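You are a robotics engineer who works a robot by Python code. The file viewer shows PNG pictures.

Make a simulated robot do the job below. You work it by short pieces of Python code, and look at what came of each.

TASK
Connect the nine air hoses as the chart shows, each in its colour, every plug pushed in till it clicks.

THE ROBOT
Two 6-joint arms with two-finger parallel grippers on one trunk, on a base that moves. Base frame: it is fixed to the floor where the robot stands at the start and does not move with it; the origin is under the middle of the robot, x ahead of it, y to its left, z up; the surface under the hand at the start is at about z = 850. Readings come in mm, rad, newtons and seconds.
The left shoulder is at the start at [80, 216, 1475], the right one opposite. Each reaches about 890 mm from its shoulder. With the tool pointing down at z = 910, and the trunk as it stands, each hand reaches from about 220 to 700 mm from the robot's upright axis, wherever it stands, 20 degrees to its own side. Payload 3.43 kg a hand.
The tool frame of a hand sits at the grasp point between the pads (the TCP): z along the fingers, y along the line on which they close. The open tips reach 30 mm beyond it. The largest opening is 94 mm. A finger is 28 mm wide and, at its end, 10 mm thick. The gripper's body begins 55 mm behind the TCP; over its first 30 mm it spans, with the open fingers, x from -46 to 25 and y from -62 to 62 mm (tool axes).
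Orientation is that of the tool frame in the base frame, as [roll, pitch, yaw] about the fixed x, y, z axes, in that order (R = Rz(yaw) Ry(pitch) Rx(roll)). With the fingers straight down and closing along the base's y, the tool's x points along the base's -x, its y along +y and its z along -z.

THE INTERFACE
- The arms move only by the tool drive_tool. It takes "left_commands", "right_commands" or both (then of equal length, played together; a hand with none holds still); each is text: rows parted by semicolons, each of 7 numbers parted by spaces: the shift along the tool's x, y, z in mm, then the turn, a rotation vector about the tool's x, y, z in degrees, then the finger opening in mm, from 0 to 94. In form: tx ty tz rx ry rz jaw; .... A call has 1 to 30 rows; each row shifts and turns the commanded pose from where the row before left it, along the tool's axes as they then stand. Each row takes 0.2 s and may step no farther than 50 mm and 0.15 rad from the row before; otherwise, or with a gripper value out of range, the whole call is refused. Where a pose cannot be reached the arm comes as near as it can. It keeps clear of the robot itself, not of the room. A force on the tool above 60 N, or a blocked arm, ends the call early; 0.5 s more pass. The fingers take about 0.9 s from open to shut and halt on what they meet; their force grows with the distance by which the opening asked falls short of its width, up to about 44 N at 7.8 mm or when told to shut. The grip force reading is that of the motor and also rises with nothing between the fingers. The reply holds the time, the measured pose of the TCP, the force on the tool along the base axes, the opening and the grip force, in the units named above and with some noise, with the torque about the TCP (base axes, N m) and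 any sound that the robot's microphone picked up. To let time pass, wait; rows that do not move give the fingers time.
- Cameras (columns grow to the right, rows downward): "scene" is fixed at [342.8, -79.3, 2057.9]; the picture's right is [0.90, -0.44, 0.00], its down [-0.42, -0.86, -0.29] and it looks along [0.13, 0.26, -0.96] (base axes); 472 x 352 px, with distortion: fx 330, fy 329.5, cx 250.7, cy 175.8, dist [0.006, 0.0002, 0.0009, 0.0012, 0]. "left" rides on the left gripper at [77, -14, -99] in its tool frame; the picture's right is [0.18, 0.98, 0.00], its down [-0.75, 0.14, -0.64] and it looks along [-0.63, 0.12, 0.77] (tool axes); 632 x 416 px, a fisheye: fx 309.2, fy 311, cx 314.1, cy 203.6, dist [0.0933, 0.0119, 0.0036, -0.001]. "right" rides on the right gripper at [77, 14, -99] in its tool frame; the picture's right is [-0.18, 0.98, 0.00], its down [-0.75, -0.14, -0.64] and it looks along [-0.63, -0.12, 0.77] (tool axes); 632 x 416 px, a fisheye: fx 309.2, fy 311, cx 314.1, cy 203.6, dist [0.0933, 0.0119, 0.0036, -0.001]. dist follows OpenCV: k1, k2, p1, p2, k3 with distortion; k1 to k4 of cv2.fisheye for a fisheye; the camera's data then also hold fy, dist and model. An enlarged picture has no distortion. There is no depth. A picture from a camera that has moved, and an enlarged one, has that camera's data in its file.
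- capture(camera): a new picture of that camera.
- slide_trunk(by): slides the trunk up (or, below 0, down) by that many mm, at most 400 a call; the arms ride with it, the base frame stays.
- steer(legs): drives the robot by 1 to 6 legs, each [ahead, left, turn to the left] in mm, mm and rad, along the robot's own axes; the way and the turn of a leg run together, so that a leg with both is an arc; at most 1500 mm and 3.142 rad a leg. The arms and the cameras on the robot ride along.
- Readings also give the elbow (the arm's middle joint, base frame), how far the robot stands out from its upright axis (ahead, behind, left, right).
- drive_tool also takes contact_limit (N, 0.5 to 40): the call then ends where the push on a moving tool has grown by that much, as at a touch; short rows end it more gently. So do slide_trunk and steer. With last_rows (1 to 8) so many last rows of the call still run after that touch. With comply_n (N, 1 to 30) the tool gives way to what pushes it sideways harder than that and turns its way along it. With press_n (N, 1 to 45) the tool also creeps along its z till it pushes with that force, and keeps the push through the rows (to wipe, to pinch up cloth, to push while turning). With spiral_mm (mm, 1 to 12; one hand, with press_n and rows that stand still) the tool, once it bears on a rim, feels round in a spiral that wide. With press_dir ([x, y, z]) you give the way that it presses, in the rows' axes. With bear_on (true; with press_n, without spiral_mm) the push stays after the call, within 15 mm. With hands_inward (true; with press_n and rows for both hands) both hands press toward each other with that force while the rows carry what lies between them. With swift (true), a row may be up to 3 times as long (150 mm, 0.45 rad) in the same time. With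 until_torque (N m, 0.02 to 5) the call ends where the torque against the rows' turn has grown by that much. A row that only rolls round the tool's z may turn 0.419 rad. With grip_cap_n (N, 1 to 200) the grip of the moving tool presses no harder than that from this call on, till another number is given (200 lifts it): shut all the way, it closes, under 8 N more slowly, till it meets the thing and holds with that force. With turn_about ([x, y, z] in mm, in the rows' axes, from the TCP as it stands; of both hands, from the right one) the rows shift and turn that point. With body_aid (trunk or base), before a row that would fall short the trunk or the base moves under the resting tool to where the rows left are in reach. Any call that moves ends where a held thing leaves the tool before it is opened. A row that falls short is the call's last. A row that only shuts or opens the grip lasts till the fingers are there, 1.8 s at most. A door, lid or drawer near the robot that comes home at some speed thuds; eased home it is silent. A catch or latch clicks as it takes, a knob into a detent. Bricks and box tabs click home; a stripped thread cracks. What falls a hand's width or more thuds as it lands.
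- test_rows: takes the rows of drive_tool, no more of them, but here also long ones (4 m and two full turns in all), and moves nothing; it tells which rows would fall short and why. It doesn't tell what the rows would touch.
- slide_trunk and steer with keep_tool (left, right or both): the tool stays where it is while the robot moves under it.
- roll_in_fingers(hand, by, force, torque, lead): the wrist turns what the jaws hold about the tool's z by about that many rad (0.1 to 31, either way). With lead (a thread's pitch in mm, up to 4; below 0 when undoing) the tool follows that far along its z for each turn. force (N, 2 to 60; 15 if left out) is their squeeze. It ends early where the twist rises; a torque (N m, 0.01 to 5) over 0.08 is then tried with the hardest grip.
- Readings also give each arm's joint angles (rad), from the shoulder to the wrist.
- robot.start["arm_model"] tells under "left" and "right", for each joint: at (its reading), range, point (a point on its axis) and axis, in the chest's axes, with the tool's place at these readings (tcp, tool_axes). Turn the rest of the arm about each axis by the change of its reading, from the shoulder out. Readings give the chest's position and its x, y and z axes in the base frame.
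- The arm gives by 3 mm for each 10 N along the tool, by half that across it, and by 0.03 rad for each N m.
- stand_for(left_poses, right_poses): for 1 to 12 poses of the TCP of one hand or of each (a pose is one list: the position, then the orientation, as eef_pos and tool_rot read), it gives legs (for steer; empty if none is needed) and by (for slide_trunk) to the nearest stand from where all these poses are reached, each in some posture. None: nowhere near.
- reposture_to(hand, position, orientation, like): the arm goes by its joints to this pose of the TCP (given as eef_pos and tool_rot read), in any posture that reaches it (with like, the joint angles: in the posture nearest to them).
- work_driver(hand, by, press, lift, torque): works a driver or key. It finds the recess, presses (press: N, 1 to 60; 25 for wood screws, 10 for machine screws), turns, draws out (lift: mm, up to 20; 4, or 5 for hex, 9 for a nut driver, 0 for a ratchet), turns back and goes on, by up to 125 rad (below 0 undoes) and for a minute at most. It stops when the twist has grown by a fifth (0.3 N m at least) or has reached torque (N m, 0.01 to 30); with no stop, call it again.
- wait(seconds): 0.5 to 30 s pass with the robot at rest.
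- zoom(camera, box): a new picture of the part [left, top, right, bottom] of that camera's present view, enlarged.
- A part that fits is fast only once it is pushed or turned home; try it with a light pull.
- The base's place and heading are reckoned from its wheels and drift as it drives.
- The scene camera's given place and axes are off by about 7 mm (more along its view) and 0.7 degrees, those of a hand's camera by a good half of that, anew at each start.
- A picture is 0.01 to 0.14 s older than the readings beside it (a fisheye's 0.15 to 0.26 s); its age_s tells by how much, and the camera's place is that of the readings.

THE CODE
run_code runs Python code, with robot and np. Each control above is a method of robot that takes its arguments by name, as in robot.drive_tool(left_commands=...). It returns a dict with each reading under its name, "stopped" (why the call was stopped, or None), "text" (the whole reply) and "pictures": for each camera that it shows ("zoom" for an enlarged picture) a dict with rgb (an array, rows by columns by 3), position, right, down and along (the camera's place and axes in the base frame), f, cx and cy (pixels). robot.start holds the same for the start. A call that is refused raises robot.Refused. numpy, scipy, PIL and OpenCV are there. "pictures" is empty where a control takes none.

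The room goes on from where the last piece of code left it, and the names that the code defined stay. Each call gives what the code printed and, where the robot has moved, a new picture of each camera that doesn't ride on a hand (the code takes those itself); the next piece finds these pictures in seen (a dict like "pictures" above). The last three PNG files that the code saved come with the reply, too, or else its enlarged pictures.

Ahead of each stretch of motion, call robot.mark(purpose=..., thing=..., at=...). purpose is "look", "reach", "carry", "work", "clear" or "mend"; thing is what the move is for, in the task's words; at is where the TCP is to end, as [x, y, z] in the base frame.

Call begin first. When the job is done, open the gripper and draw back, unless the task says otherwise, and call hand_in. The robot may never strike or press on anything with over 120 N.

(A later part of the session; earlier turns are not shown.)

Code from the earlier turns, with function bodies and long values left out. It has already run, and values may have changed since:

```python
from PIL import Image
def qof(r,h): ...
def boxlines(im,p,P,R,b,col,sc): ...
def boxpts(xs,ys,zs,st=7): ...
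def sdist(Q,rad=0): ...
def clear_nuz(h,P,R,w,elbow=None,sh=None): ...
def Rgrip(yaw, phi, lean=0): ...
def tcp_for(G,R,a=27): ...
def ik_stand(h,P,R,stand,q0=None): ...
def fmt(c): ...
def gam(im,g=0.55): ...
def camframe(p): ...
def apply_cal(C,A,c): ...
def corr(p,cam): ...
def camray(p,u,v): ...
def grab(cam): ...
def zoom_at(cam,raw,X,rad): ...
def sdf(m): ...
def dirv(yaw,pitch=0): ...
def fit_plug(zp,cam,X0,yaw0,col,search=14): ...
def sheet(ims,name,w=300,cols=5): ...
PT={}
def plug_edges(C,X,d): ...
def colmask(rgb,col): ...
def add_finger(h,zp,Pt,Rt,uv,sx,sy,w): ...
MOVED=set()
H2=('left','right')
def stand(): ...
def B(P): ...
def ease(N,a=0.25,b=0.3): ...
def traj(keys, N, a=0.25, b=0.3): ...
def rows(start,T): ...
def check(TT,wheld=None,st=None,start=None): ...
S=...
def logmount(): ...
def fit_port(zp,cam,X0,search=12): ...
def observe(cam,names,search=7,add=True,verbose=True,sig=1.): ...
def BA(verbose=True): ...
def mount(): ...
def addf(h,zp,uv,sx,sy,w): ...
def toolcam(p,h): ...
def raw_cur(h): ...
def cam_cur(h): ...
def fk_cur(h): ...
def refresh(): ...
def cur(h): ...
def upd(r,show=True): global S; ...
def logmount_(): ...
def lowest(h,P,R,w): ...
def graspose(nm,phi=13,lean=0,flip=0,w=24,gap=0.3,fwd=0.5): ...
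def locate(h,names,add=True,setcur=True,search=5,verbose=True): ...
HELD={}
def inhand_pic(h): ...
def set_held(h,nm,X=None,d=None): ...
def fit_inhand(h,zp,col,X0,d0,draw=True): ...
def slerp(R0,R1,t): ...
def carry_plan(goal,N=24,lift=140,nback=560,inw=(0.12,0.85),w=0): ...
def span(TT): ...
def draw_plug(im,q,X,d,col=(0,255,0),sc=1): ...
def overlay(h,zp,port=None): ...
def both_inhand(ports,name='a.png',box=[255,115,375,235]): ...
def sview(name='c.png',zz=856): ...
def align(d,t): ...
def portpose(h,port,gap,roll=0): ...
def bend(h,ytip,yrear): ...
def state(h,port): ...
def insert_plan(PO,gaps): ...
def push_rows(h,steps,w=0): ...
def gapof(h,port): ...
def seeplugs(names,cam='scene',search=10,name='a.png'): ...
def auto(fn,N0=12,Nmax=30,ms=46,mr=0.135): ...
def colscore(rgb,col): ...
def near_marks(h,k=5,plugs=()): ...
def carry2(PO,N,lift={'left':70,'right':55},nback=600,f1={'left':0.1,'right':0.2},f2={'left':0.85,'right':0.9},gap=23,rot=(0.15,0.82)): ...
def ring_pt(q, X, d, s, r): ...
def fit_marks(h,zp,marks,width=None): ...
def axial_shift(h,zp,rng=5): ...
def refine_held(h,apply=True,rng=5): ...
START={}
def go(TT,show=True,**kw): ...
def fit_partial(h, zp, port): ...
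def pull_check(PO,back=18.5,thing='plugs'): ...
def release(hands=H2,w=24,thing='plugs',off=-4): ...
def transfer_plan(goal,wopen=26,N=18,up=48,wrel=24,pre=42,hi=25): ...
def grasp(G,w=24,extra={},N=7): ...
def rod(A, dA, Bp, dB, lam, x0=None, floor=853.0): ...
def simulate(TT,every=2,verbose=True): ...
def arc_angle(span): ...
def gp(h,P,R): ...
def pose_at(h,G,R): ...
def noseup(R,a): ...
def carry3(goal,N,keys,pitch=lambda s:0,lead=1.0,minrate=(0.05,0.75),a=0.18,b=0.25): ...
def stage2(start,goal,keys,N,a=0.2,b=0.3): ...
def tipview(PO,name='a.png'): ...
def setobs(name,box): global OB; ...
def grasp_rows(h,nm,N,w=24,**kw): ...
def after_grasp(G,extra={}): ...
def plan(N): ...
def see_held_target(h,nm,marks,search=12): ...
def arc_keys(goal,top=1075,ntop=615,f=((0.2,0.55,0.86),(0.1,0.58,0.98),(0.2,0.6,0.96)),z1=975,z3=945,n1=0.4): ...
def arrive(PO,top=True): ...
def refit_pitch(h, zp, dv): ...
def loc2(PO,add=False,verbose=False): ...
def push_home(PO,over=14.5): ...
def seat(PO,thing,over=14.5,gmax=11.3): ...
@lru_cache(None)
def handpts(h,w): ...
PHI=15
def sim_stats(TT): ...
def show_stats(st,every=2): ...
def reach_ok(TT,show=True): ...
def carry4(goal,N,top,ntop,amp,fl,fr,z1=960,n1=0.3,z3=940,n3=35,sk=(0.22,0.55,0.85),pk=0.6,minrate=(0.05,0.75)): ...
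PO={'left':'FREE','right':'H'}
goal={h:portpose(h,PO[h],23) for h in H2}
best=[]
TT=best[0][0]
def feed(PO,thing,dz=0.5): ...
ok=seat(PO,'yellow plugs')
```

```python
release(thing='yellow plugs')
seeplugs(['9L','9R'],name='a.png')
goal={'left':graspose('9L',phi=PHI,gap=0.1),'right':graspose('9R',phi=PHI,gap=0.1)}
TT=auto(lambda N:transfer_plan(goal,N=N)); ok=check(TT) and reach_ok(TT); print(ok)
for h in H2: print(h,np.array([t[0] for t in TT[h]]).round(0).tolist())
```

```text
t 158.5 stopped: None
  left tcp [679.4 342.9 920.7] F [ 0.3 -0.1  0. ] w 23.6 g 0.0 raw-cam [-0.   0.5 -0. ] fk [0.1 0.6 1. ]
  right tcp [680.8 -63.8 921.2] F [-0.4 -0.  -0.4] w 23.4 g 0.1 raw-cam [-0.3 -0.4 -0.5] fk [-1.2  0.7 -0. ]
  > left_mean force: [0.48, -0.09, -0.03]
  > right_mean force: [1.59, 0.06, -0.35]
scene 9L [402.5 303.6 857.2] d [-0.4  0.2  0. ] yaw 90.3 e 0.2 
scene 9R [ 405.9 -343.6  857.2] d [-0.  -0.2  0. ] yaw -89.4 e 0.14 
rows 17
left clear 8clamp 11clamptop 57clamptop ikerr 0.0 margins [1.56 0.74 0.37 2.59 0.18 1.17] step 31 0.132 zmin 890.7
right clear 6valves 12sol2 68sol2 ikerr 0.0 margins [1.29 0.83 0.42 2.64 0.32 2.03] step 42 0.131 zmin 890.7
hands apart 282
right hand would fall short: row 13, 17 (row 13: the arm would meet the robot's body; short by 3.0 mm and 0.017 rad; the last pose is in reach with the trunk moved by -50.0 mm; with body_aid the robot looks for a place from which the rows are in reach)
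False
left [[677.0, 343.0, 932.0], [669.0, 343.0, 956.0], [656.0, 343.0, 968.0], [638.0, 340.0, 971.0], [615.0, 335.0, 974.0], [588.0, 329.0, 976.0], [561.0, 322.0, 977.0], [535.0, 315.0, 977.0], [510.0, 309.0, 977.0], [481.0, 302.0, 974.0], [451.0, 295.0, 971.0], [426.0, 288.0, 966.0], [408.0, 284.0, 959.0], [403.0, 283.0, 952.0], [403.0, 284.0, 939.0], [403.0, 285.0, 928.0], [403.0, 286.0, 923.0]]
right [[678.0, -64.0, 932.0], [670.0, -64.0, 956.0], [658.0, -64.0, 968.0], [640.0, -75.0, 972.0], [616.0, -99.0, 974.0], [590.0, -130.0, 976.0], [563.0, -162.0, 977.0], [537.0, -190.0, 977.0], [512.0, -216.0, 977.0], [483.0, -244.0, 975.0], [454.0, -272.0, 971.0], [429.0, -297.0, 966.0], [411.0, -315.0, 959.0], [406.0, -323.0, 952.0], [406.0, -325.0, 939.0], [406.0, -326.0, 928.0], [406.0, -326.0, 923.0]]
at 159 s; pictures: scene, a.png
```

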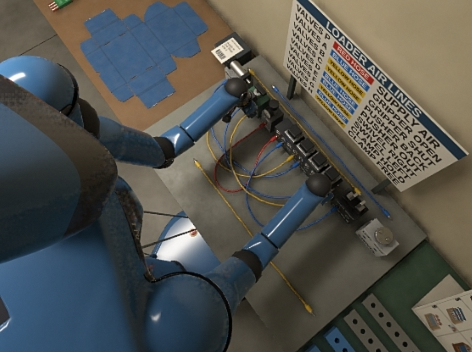

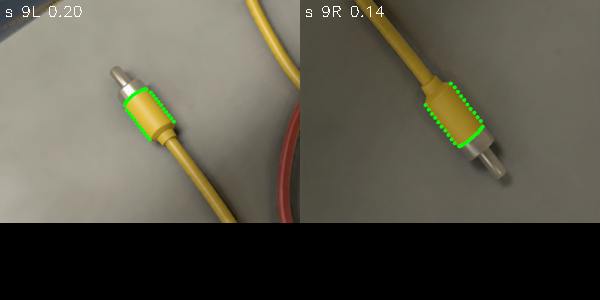

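```python
def probe(h,P,R,via=None):
    P0,R0=START.get(h,cur(h)); T=(via or [])+[(P,R,24)]
    return robot.test_rows(**{h+'_commands':rows((P0,R0),T)})['text']
Pg,Rg=goal['right']; via=TT['right'][:10]
for z in (0,20,40,60,80,100,130):
    print(z,[probe('right',Pg-z*Rg[:,2]+np.array([dn,0,0]),Rg,via).split('short by')[-1][:22] for dn in (0,10,20)])
print(probe('right',Pg,Rg,via))
print(stand(), S['right_elbow'])
```

```text
0 ['every row is in reach', 'every row is in reach', 'every row is in reach']
20 [' 4.0 mm and 0.017 rad;', 'every row is in reach', 'every row is in reach']
40 [' 4.0 mm and 0.017 rad;', 'every row is in reach', 'every row is in reach']
60 ['every row is in reach', 'every row is in reach', 'every row is in reach']
80 ['every row is in reach', 'every row is in reach', 'every row is in reach']
100 ['every row is in reach', 'every row is in reach', 'every row is in reach']
130 ['every row is in reach', 'every row is in reach', 'every row is in reach']
every row is in reach
(np.float64(122.71582209330676), np.float64(78.78151437973177), np.float64(-0.004631566579744987), np.float64(1475.1)) [327.8, -52.7, 1125.2]
at 159 s; pictures: scene
```

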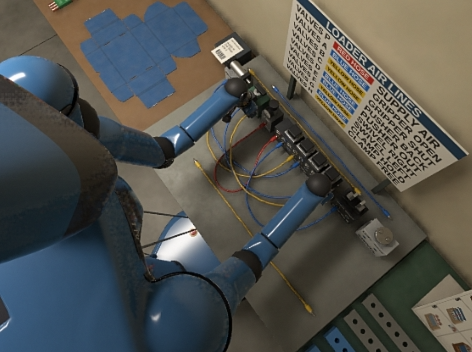

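```python
for ln in (3,-3): print(ln,(-205*Rgrip(-89.4,15,ln)[:,2]).round(1))
sg=1 if (-Rgrip(-89.4,15,3)[:,2])[0]>(-Rgrip(-89.4,15,-3)[:,2])[0] else -1
goal={'left':graspose('9L',phi=PHI,gap=0.1),'right':graspose('9R',phi=PHI,gap=0.1,lean=3*sg)}
TT=auto(lambda N:transfer_plan(goal,N=N)); ok=check(TT) and reach_ok(TT); print(ok)
if ok:
    robot.mark(purpose='reach',thing='plugs of a yellow hose',at=B(goal['left'][0]))
    go(TT); ims=[]
    for h,nm in (('left','9L'),('right','9R')):
        mk=near_marks(h,5); print(h,mk)
        ob,im=see_held_target(h,nm,mk); ims+=im
    sheet(ims,'a.png')
    Image.fromarray(np.hstack([grab(h)['rgb'] for h in H2])).save('b.png')
```

```text
3 [-10.9  52.9 197.7]
-3 [  9.8  53.2 197.7]
rows 17
left clear 8clamp 11clamptop 57clamptop ikerr 0.0 margins [1.56 0.74 0.37 2.59 0.18 1.17] step 31 0.132 zmin 890.7
right clear 6valves 12sol2 68sol2 ikerr 0.0 margins [1.32 0.86 0.44 2.61 0.29 2.01] step 42 0.131 zmin 890.6
hands apart 281
every row is in reach
True
t 162.3 stopped: None
  left tcp [404.4 286.7 923.2] F [-0.5  0.5 -0.1] w 25.2 g 0.0 raw-cam [-0.3 -0.1  0.2] fk [-0.7 -0.2 -0.3]
  right tcp [ 411.2 -326.   925.8] F [ 0.5 -0.4  0.7] w 25.6 g 0.0 raw-cam [-0.3  0.6 -0.5] fk [-0.8 -0.2 -0.5]
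   err left [ 1.5  0.6 -0.1] [-0.27  0.14  0.03]
   err right [ 1.7 -0.1  1.7] [0.04 0.62 0.06]
left []
left 9L [403.7 302.1 857.2] d [ 0.8 -1.3  0. ] yaw 90.9 e 0.11 
9L [403.5 302.1 857.2] 90.9
right []
right 9R [ 407.9 -343.3  857.2] d [2.  0.1 0. ] yaw -89.2 e 0.1 
9R [ 407.8 -342.9  857.2] -89.2
at 162 s; pictures: scene, a.png, b.png
```

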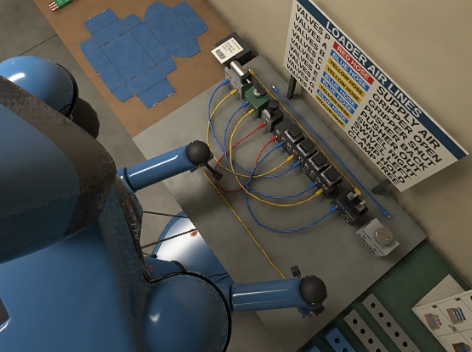

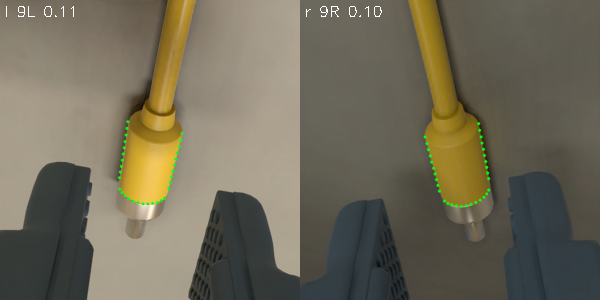

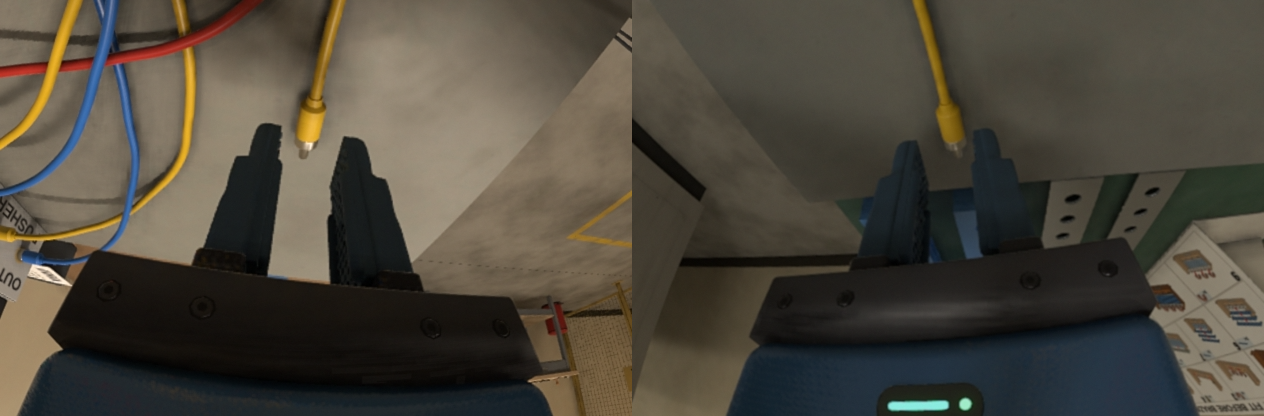

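```python
def grasp(G,w=24,extra={},N=6,late=()):
    TT={}
    for h,(nm,kw) in G.items():
        P,R=graspose(nm,w=w,**kw); P0_,R0_=cur(h)
        if h in late:
            Rm=slerp(R0_,R,0.45); X=(PT[nm]-P)@R; Pm=PT[nm]-Rm@X-16*Rm[:,2]
            TT[h]=traj([(0,P0_,R0_,S[h+'_gripper_width']),(0.6,Pm,Rm,w),(1,P,R,w)],N,0.1,0.45)+[(P,R,w),(P,R,0)]
        else: TT[h]=traj([(0,P0_,R0_,S[h+'_gripper_width']),(0.6,P-16*R[:,2],R,w),(1,P,R,w)],N,0.1,0.45)+[(P,R,w),(P,R,0)]
    assert check(TT) and reach_ok(TT)
    go(TT); ims=[]
    for h,(nm,kw) in G.items():
        MOVED.add(nm); mk=near_marks(h,4,extra.get(h,())); ob,_=locate(h,mk,add=False,verbose=False); print(h,[o['name'] for o in ob],cur(h)[0].round(1),'low',round(lowest(h,*cur(h),14),1))
        set_held(h,nm); ims.append(refine_held(h))
    Image.fromarray(np.hstack(ims)).save('a.png')
grasp({'left':('9L',{'phi':PHI,'gap':0.1}),'right':('9R',{'phi':PHI,'gap':0.0,'lean':-0.5})},late=('right',))
for h in H2: print(h,HELD[h]['X'].round(1),np.degrees(np.arctan2(HELD[h]['d'][2],-HELD[h]['d'][0])).round(1))
```

```text
left clear 278air 255gauge 268gauge ikerr 0.0 margins [1.59 0.75 0.51 2.61 0.29 1.16] step 9 0.006 zmin 850.1
right clear 272swivel 246disc 264disc ikerr 0.0 margins [1.26 0.87 0.61 2.61 0.41 2.02] step 10 0.015 zmin 850.0
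hands apart 311
every row is in reach
t 164.7 stopped: None
  left tcp [402.  295.9 883.2] F [-0.2 -0.2 -0.7] w 12.7 g 43.5 raw-cam [ 0.4 -0.3  0.2] fk [ 0.9  0.4 -0.7]
  right tcp [ 406.9 -336.8  883. ] F [-1.3 -0.7  1.5] w 12.6 g 44.6 raw-cam [ 0.8  0.8 -0.8] fk [-0.   1.4 -1.6]
  > left_mean force: [0.14, 0.28, 0.13]
  > right_mean force: [0.12, 0.0, 0.24]
   err left [-1.6  0.1  0.5] [ 0.14 -0.02 -0.06]
   err right [-1.1 -0.2  0.2] [-0.05 -0.01  0.13]
left [] [402.  295.9 883.2] low 850.6
left holds 9L [ 0.83  0.   26.81] phi 15.1
left axial shift 0.60 (contrast 0.77)
right [] [ 406.9 -336.8  883. ] low 850.3
right holds 9R [ 0.77  0.   26.53] phi 15.1
right axial shift 1.55 (contrast 0.64)
left [ 0.2  0.  27. ] 15.1
right [-0.7  0.  26.9] 15.1
at 165 s; pictures: scene, a.png
```

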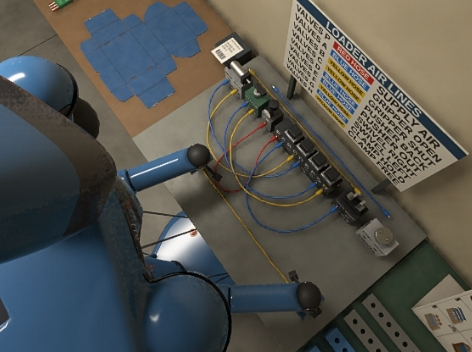

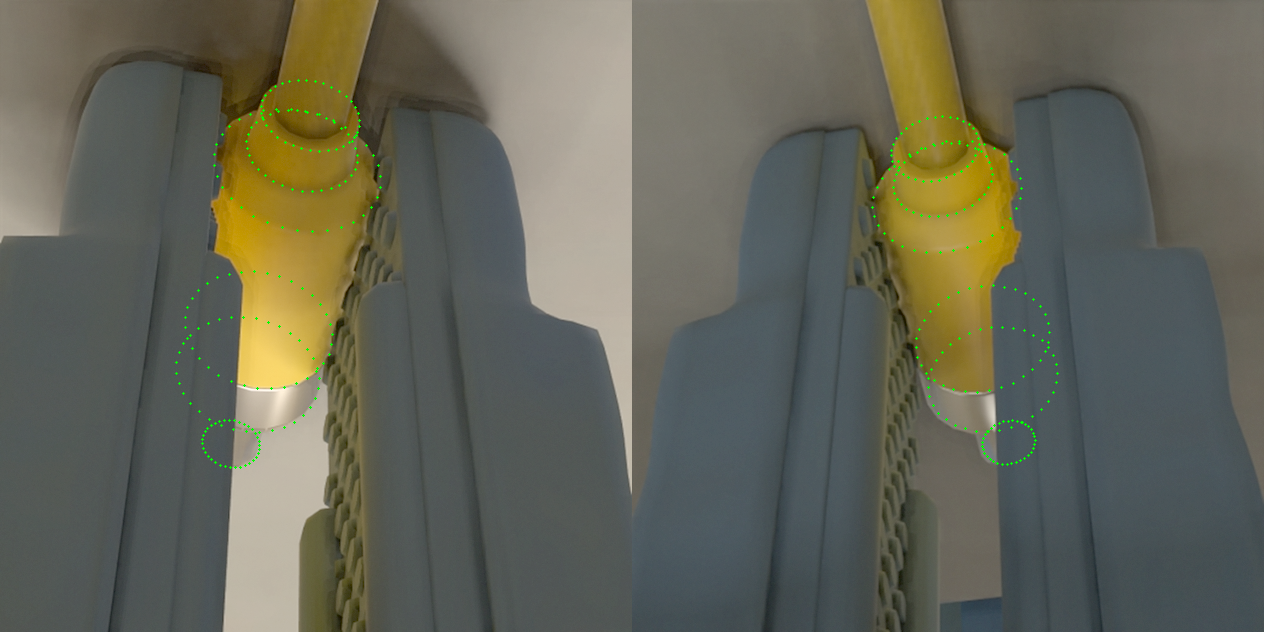

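```python
PO={'left':'B','right':'SHUT'}
goal={h:portpose(h,PO[h],23) for h in H2}
best=[]
for top,nt,amp,f,n1,z1 in ((1035,560,24,(0.15,0.55,1.0),0.45,960),(1045,570,26,(0.12,0.5,0.98),0.45,965),(1055,570,26,(0.12,0.55,1.0),0.4,970),(1040,580,24,(0.1,0.45,0.95),0.45,960)):
    TT=auto(lambda N:carry4(goal,N,top,nt,amp,f,f,z1=z1,n1=n1,z3=938,n3=38),16)
    st=sim_stats(TT); ok=check(TT) and reach_ok(TT); print(top,nt,amp,f,ok,'pitch',st[:,0].round(1).tolist(),[(int(a),int(b)) for a,b in st[:,[2,4]]]); best.append((TT,ok))
```

```text
rows 22
left clear 27valves 30sol 78sol2 ikerr 0.0 margins [1.35 0.73 0.3  2.36 0.26 1.29] step 30 0.129 zmin 857.9
right clear 27grip 31griptop 74gripjaw ikerr 0.0 margins [1.25 0.85 0.26 2.67 0.46 2.18] step 29 0.127 zmin 857.5
hands apart 231
right hand would fall short: row 1 (row 1: the arm would meet the robot's body; short by 7.0 mm and 0.105 rad; another posture of the arm reaches the last pose; with body_aid the robot looks for a place from which the rows are in reach)
1035 560 24 (0.15, 0.55, 1.0) False pitch [3.8, 6.2, 8.3, 9.0, 9.0, 8.8, 8.9, 9.3, 9.7, 10.2, 10.7, 11.2, 12.1, 10.5, 8.9, 8.0, 7.6, 7.6, 7.9, 7.8, 7.4, 7.2] [(392, 852), (395, 852), (407, 852), (417, 860), (423, 868), (430, 873), (436, 878), (442, 882), (449, 885), (456, 885), (464, 881), (472, 873), (478, 855), (456, 852), (429, 852), (412, 852), (407, 852), (412, 852), (419, 852), (426, 852), (431, 852), (432, 852)]
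rows 20
left clear 27valves 30sol 78sol2 ikerr 0.0 margins [1.35 0.74 0.31 2.31 0.23 1.28] step 35 0.135 zmin 859.7
right clear 27grip 31griptop 74gripjaw ikerr 0.0 margins [1.25 0.87 0.26 2.65 0.44 2.17] step 35 0.134 zmin 859.3
hands apart 231
right hand would fall short: row 1 (row 1: the arm would meet the robot's body; short by 7.0 mm and 0.087 rad; another posture of the arm reaches the last pose; with body_aid the robot looks for a place from which the rows are in reach)
1045 570 26 (0.12, 0.5, 0.98) False pitch [4.1, 6.7, 8.3, 8.3, 7.9, 7.7, 8.0, 8.5, 9.0, 9.6, 10.4, 11.5, 10.2, 8.5, 7.6, 7.3, 7.7, 7.9, 7.4, 7.2] [(396, 852), (406, 852), (419, 860), (429, 874), (438, 883), (447, 889), (456, 895), (464, 899), (472, 899), (481, 896), (488, 885), (492, 861), (465, 852), (432, 852), (414, 852), (411, 852), (417, 852), (425, 852), (430, 852), (432, 852)]
rows 22
left clear 27valves 30sol 78sol2 ikerr 0.0 margins [1.35 0.74 0.27 2.32 0.21 1.26] step 32 0.132 zmin 858.5
right clear 27grip 31griptop 74gripjaw ikerr 0.0 margins [1.25 0.86 0.23 2.66 0.44 2.15] step 31 0.131 zmin 858.2
hands apart 231
right hand would fall short: row 1 (row 1: the arm would meet the robot's body; short by 6.0 mm and 0.07 rad; another posture of the arm reaches the last pose; with body_aid the robot looks for a place from which the rows are in reach)
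1055 570 26 (0.12, 0.55, 1.0) False pitch [3.9, 6.4, 8.1, 8.3, 8.1, 7.8, 7.9, 8.5, 9.1, 9.7, 10.2, 10.9, 11.8, 11.5, 9.1, 7.9, 7.4, 7.4, 7.8, 7.8, 7.3, 7.2] [(397, 852), (403, 852), (412, 859), (419, 873), (426, 884), (434, 891), (442, 896), (450, 901), (458, 904), (467, 903), (476, 900), (484, 891), (489, 871), (478, 852), (440, 852), (417, 852), (408, 852), (411, 852), (419, 852), (426, 852), (430, 852), (432, 852)]
rows 19
left clear 27valves 30sol 78sol2 ikerr 0.0 margins [1.4  0.74 0.35 2.33 0.22 1.28] step 36 0.134 zmin 860.1
right clear 27grip 31griptop 74gripjaw ikerr 0.0 margins [1.26 0.87 0.31 2.63 0.44 2.16] step 36 0.133 zmin 859.7
hands apart 231
every row is in reach
1040 580 24 (0.1, 0.45, 0.95) True pitch [4.1, 6.8, 8.0, 7.9, 7.5, 7.4, 7.8, 8.4, 9.0, 9.7, 10.8, 11.3, 9.3, 8.2, 7.6, 7.8, 7.9, 7.4, 7.2] [(399, 852), (412, 852), (427, 863), (439, 876), (450, 885), (462, 892), (472, 898), (482, 902), (491, 901), (498, 894), (501, 875), (490, 852), (450, 852), (424, 852), (415, 852), (417, 852), (424, 852), (430, 852), (432, 852)]
at 165 s; pictures: scene
```

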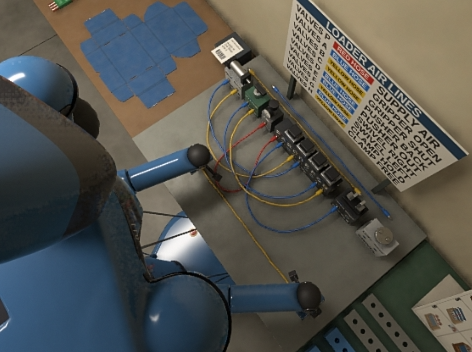

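```python
best=[]
for top,nt,amp,f,n1,z1,n3 in ((1030,550,24,(0.1,0.5,0.97),0.55,960,26),(1035,555,24,(0.1,0.55,1.0),0.55,962,22),(1025,548,24,(0.1,0.55,1.0),0.58,960,30)):
    TT=auto(lambda N:carry4(goal,N,top,nt,amp,f,f,z1=z1,n1=n1,z3=938,n3=n3),16)
    st=sim_stats(TT); ok=check(TT) and reach_ok(TT); print(top,nt,amp,f,ok,'pitch',st[:,0].round(1).tolist(),[(int(a),int(b)) for a,b in st[:,[2,4]]]); best.append((TT,ok))
```

```text
rows 21
left clear 27valves 30sol 78sol2 ikerr 0.0 margins [1.33 0.74 0.3  2.33 0.22 1.26] step 34 0.133 zmin 858.6
right clear 27grip 31griptop 74gripjaw ikerr 0.0 margins [1.26 0.83 0.26 2.64 0.43 2.14] step 33 0.131 zmin 858.3
hands apart 231
every row is in reach
1030 550 24 (0.1, 0.5, 0.97) True pitch [3.9, 6.4, 7.8, 7.9, 7.7, 7.5, 7.8, 8.4, 9.1, 9.7, 10.3, 11.2, 11.0, 9.4, 8.3, 7.8, 7.6, 7.9, 7.9, 7.4, 7.2] [(401, 852), (413, 852), (427, 860), (438, 873), (446, 882), (451, 886), (453, 888), (453, 890), (454, 889), (457, 885), (463, 878), (471, 864), (467, 852), (446, 852), (430, 852), (424, 852), (425, 852), (428, 852), (430, 852), (432, 852), (432, 852)]
rows 23
left clear 27valves 30sol 78sol2 ikerr 0.0 margins [1.34 0.74 0.29 2.34 0.22 1.24] step 31 0.133 zmin 857.5
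right clear 27grip 31griptop 74gripjaw ikerr 0.0 margins [1.26 0.84 0.25 2.64 0.43 2.12] step 30 0.132 zmin 857.1
hands apart 231
every row is in reach
1035 555 24 (0.1, 0.55, 1.0) True pitch [3.7, 6.0, 7.6, 7.9, 7.8, 7.5, 7.7, 8.2, 9.0, 9.7, 10.3, 10.9, 11.6, 11.7, 9.9, 8.6, 7.9, 7.6, 7.7, 7.9, 7.8, 7.3, 7.2] [(402, 852), (412, 852), (426, 858), (437, 871), (446, 881), (452, 886), (455, 889), (455, 890), (454, 890), (455, 888), (457, 884), (463, 878), (471, 866), (472, 852), (452, 852), (434, 852), (425, 852), (424, 852), (427, 852), (429, 852), (431, 852), (432, 852), (432, 852)]
rows 23
left clear 27valves 30sol 78sol2 ikerr 0.0 margins [1.32 0.75 0.3  2.34 0.22 1.24] step 31 0.133 zmin 857.4
right clear 27grip 31griptop 74gripjaw ikerr 0.0 margins [1.26 0.82 0.26 2.64 0.43 2.12] step 30 0.132 zmin 857.1
hands apart 231
every row is in reach
1025 548 24 (0.1, 0.55, 1.0) True pitch [3.7, 6.0, 7.6, 7.9, 7.8, 7.5, 7.7, 8.2, 9.0, 9.7, 10.3, 10.9, 11.6, 10.7, 9.3, 8.3, 7.8, 7.5, 7.7, 8.0, 7.8, 7.3, 7.2] [(402, 852), (413, 852), (427, 858), (438, 871), (447, 879), (452, 884), (454, 885), (452, 884), (450, 883), (450, 880), (452, 875), (456, 868), (463, 857), (454, 852), (436, 852), (421, 852), (415, 852), (416, 852), (421, 852), (426, 852), (429, 852), (431, 852), (432, 852)]
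at 165 s; pictures: scene
```

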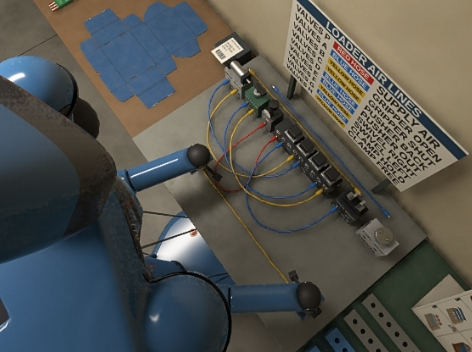

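```python
TT=best[0][0]
robot.mark(purpose='carry',thing='yellow hose to VALVES B and GRIPPER SHUT',at=B(goal['left'][0]))
go(TT); arrive(PO)
```

```text
t 169.4 stopped: None
  left tcp [659.5 135.4 922.6] F [-0.6 -0.1 -0.3] w 12.7 g 44.2 raw-cam [ 0.2 -0.1  0.1] fk [-0.7 -0.5 -1.7]
  right tcp [ 657.8 -189.7  921.1] F [ 0.3 -0.9 -0.4] w 12.6 g 43.7 raw-cam [0.2 0.5 1.2] fk [ 0.1  0.4 -0.2]
   err left [1.7 1.2 1.2] [-0.08 -0.28  0.11]
   err right [ 0.5  0.5 -0.1] [ 0.07 -0.12 -0.02]
left axial shift -0.20 (contrast 0.65)
right axial shift 0.10 (contrast 0.57)
left ['E', 'F'] own ring (array([0.12, 0.05]), 30) left B gap 22.1 tip off u 0.8 z 1.0 ang [0.2 0.3]
right ['LEFT', 'RIGHT', 'F'] own ring (array([-0.01, -0.09]), 34) right SHUT gap 23.0 tip off u 1.1 z 0.2 ang [0.1 0.1]
left px per mm 14.3
right px per mm 14.3
at 169 s; pictures: scene, a.png, b.png, c.png
```

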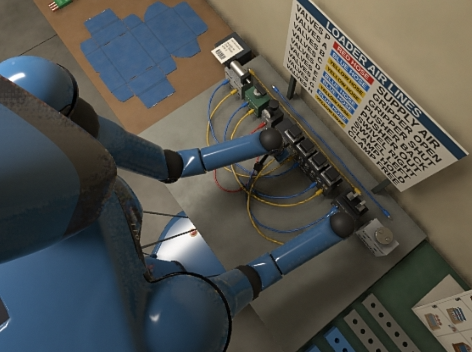

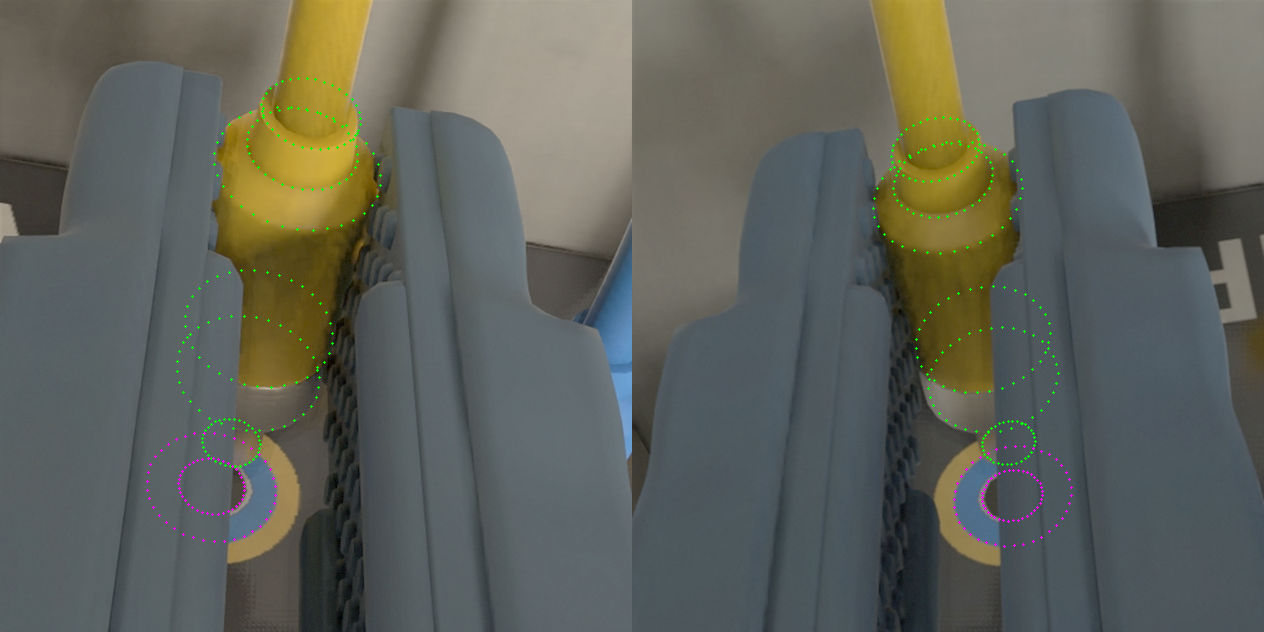

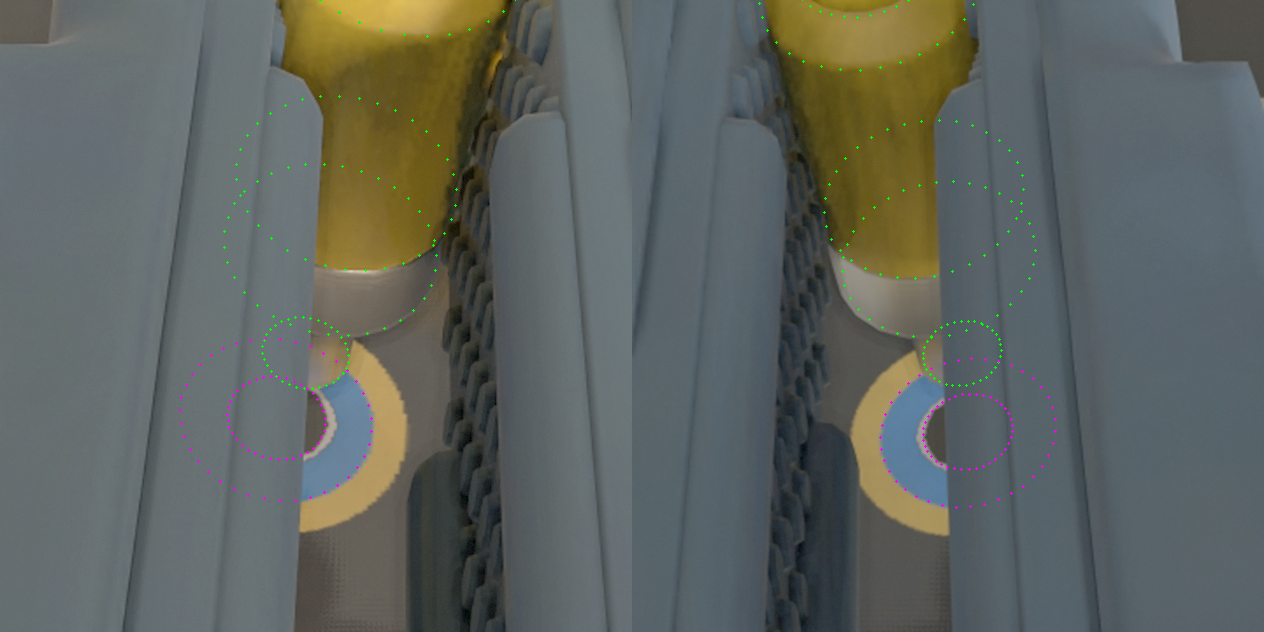

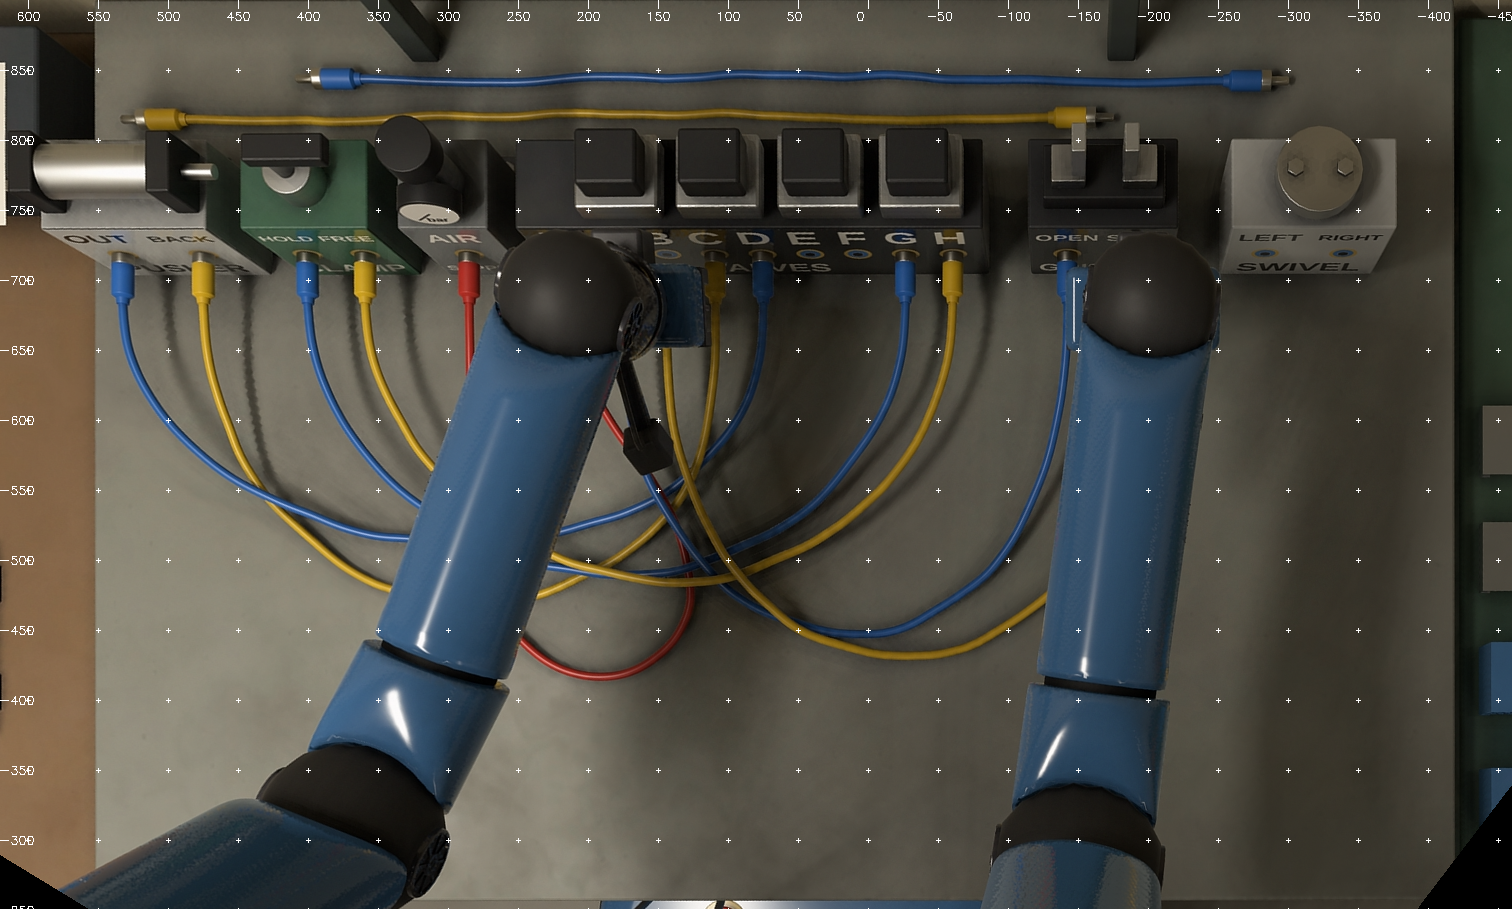

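```python
bend('left',0.15,0.1); bend('right',-0.35,-0.15)
r=feed(PO,'push the yellow plugs into VALVES B and GRIPPER SHUT',{'left':0.6,'right':0.1})
```

```text
left clear 8valves 13sol2 62sol2 ikerr 0.0 margins [1.5  1.37 1.12 2.77 0.59 2.62] step 3 0.006 zmin 889.4
right clear 8grip 13griptop 56gripjaw ikerr 0.0 margins [1.74 1.3  1.03 2.83 0.59 2.87] step 3 0.005 zmin 888.6
hands apart 230
t 171.2 stopped: stopped in row 6 (left hand): the force on the tool changed by as much as was asked; the commanded pose now lies on the row's line, as far along as the tool got
  left tcp [670.9 133.4 920.9] F [0.9 1.9 0.2] w 12.7 g 44.0 raw-cam [-2.1  0.3 -1. ] fk [-1.2  0.7 -0.6]
  right tcp [ 670.4 -190.2  920.2] F [-0.1  0.1 -2.3] w 12.6 g 44.1 raw-cam [-0.6  0.1 -0. ] fk [-1.3 -0.3 -0.5]
  > stopped in row 6 (left hand): the force on the tool changed by as much as was asked; the commanded pose now lies on the row's line, as far along as the tool got
   err left [-6.1 -0.7 -1.1] [0.29 0.01 0.36]
   err right [-5.8 -0.1 -1. ] [ 0.09 -0.09 -0.28]
left ['E', 'F'] own ring (array([-0.48,  0.08]), 27) left B gap 9.9 tip off u 0.3 z -0.3 ang [ 0.4 -0. ]
right ['LEFT', 'RIGHT', 'F'] own ring (array([ 0.03, -0.06]), 27) right SHUT gap 10.2 tip off u 0.1 z -0.3 ang [-0.2  0.1]
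at 171 s; pictures: scene, a.png
```

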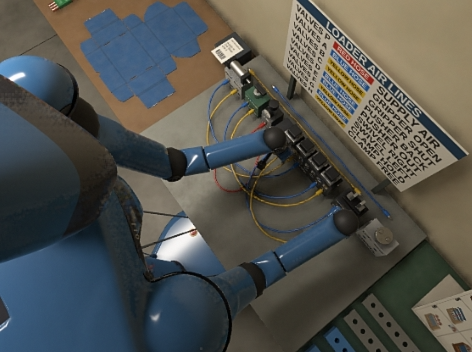

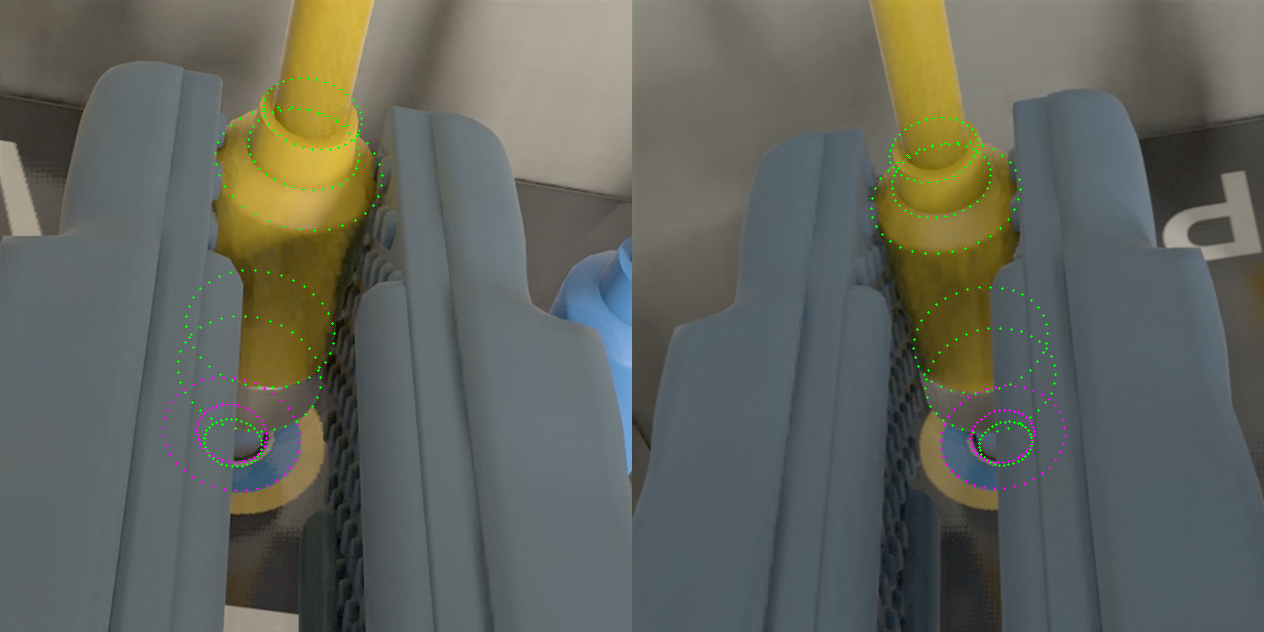

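```python
ok=seat(PO,'yellow plugs'); print(ok)
```

```text
t 173.2 stopped: None
  left tcp [681.4 134.4 921.7] F [-20.4   3.3   2.4] w 12.7 g 43.8 raw-cam [-0.1  0.4 -0.5] fk [-1.8  0.3 -0.7]
  right tcp [ 681.1 -189.   921.2] F [-19.3  -0.5  -1.5] w 12.6 g 44.1 raw-cam [-0. -2. -0.] fk [-1.8 -1.6 -0.8]
  > left_mean force: [-20.68, -2.16, 1.51]
  > right_mean force: [-17.16, -2.1, -2.33]
  > heard: snap, snap
   err left [-14.1   0.3   0.7] [-0.1   1.52 -0.42]
   err right [-13.5   0.8   0.5] [-0.17  1.17  0.22]
left ['E', 'F'] own ring None left B gap 0.0 tip off u 0.2 z -0.2 ang [-0.  -1.6]
right ['LEFT', 'RIGHT', 'F'] own ring None right SHUT gap -0.4 tip off u 0.4 z -0.4 ang [ 0.  -1.1]
snaps 2
t 174.5 stopped: None
  left tcp [680.1 133.5 921.3] F [7.9 4.1 0.7] w 12.7 g 43.9 raw-cam [ 0.5  0.4 -0.5] fk [ 0.7  0.7 -0.4]
  right tcp [ 680.2 -190.2  921.3] F [ 7.1  0.6 -2.6] w 12.6 g 44.1 raw-cam [ 0.  -0.8  0.2] fk [-0.1  0.5 -1.4]
  > left_mean force: [5.77, 3.68, 1.04]
  > right_mean force: [5.65, 2.19, -3.54]
   err left [16.9 -0.8 -0.9] [-0.1  -1.65  0.13]
   err right [17.6 -0.5 -0.2] [-0.11 -1.44 -0.06]
left ['E', 'F'] own ring None left B gap 0.5 tip off u 0.3 z 0.3 ang [0.2 0.1]
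right ['LEFT', 'RIGHT', 'F'] own ring None right SHUT gap -0.3 tip off u 0.3 z -0.1 ang [-0.   0.3]
{'left': np.float64(6.379228390626422), 'right': np.float64(5.969594876679477)}
True
at 175 s; pictures: scene, a.png
```

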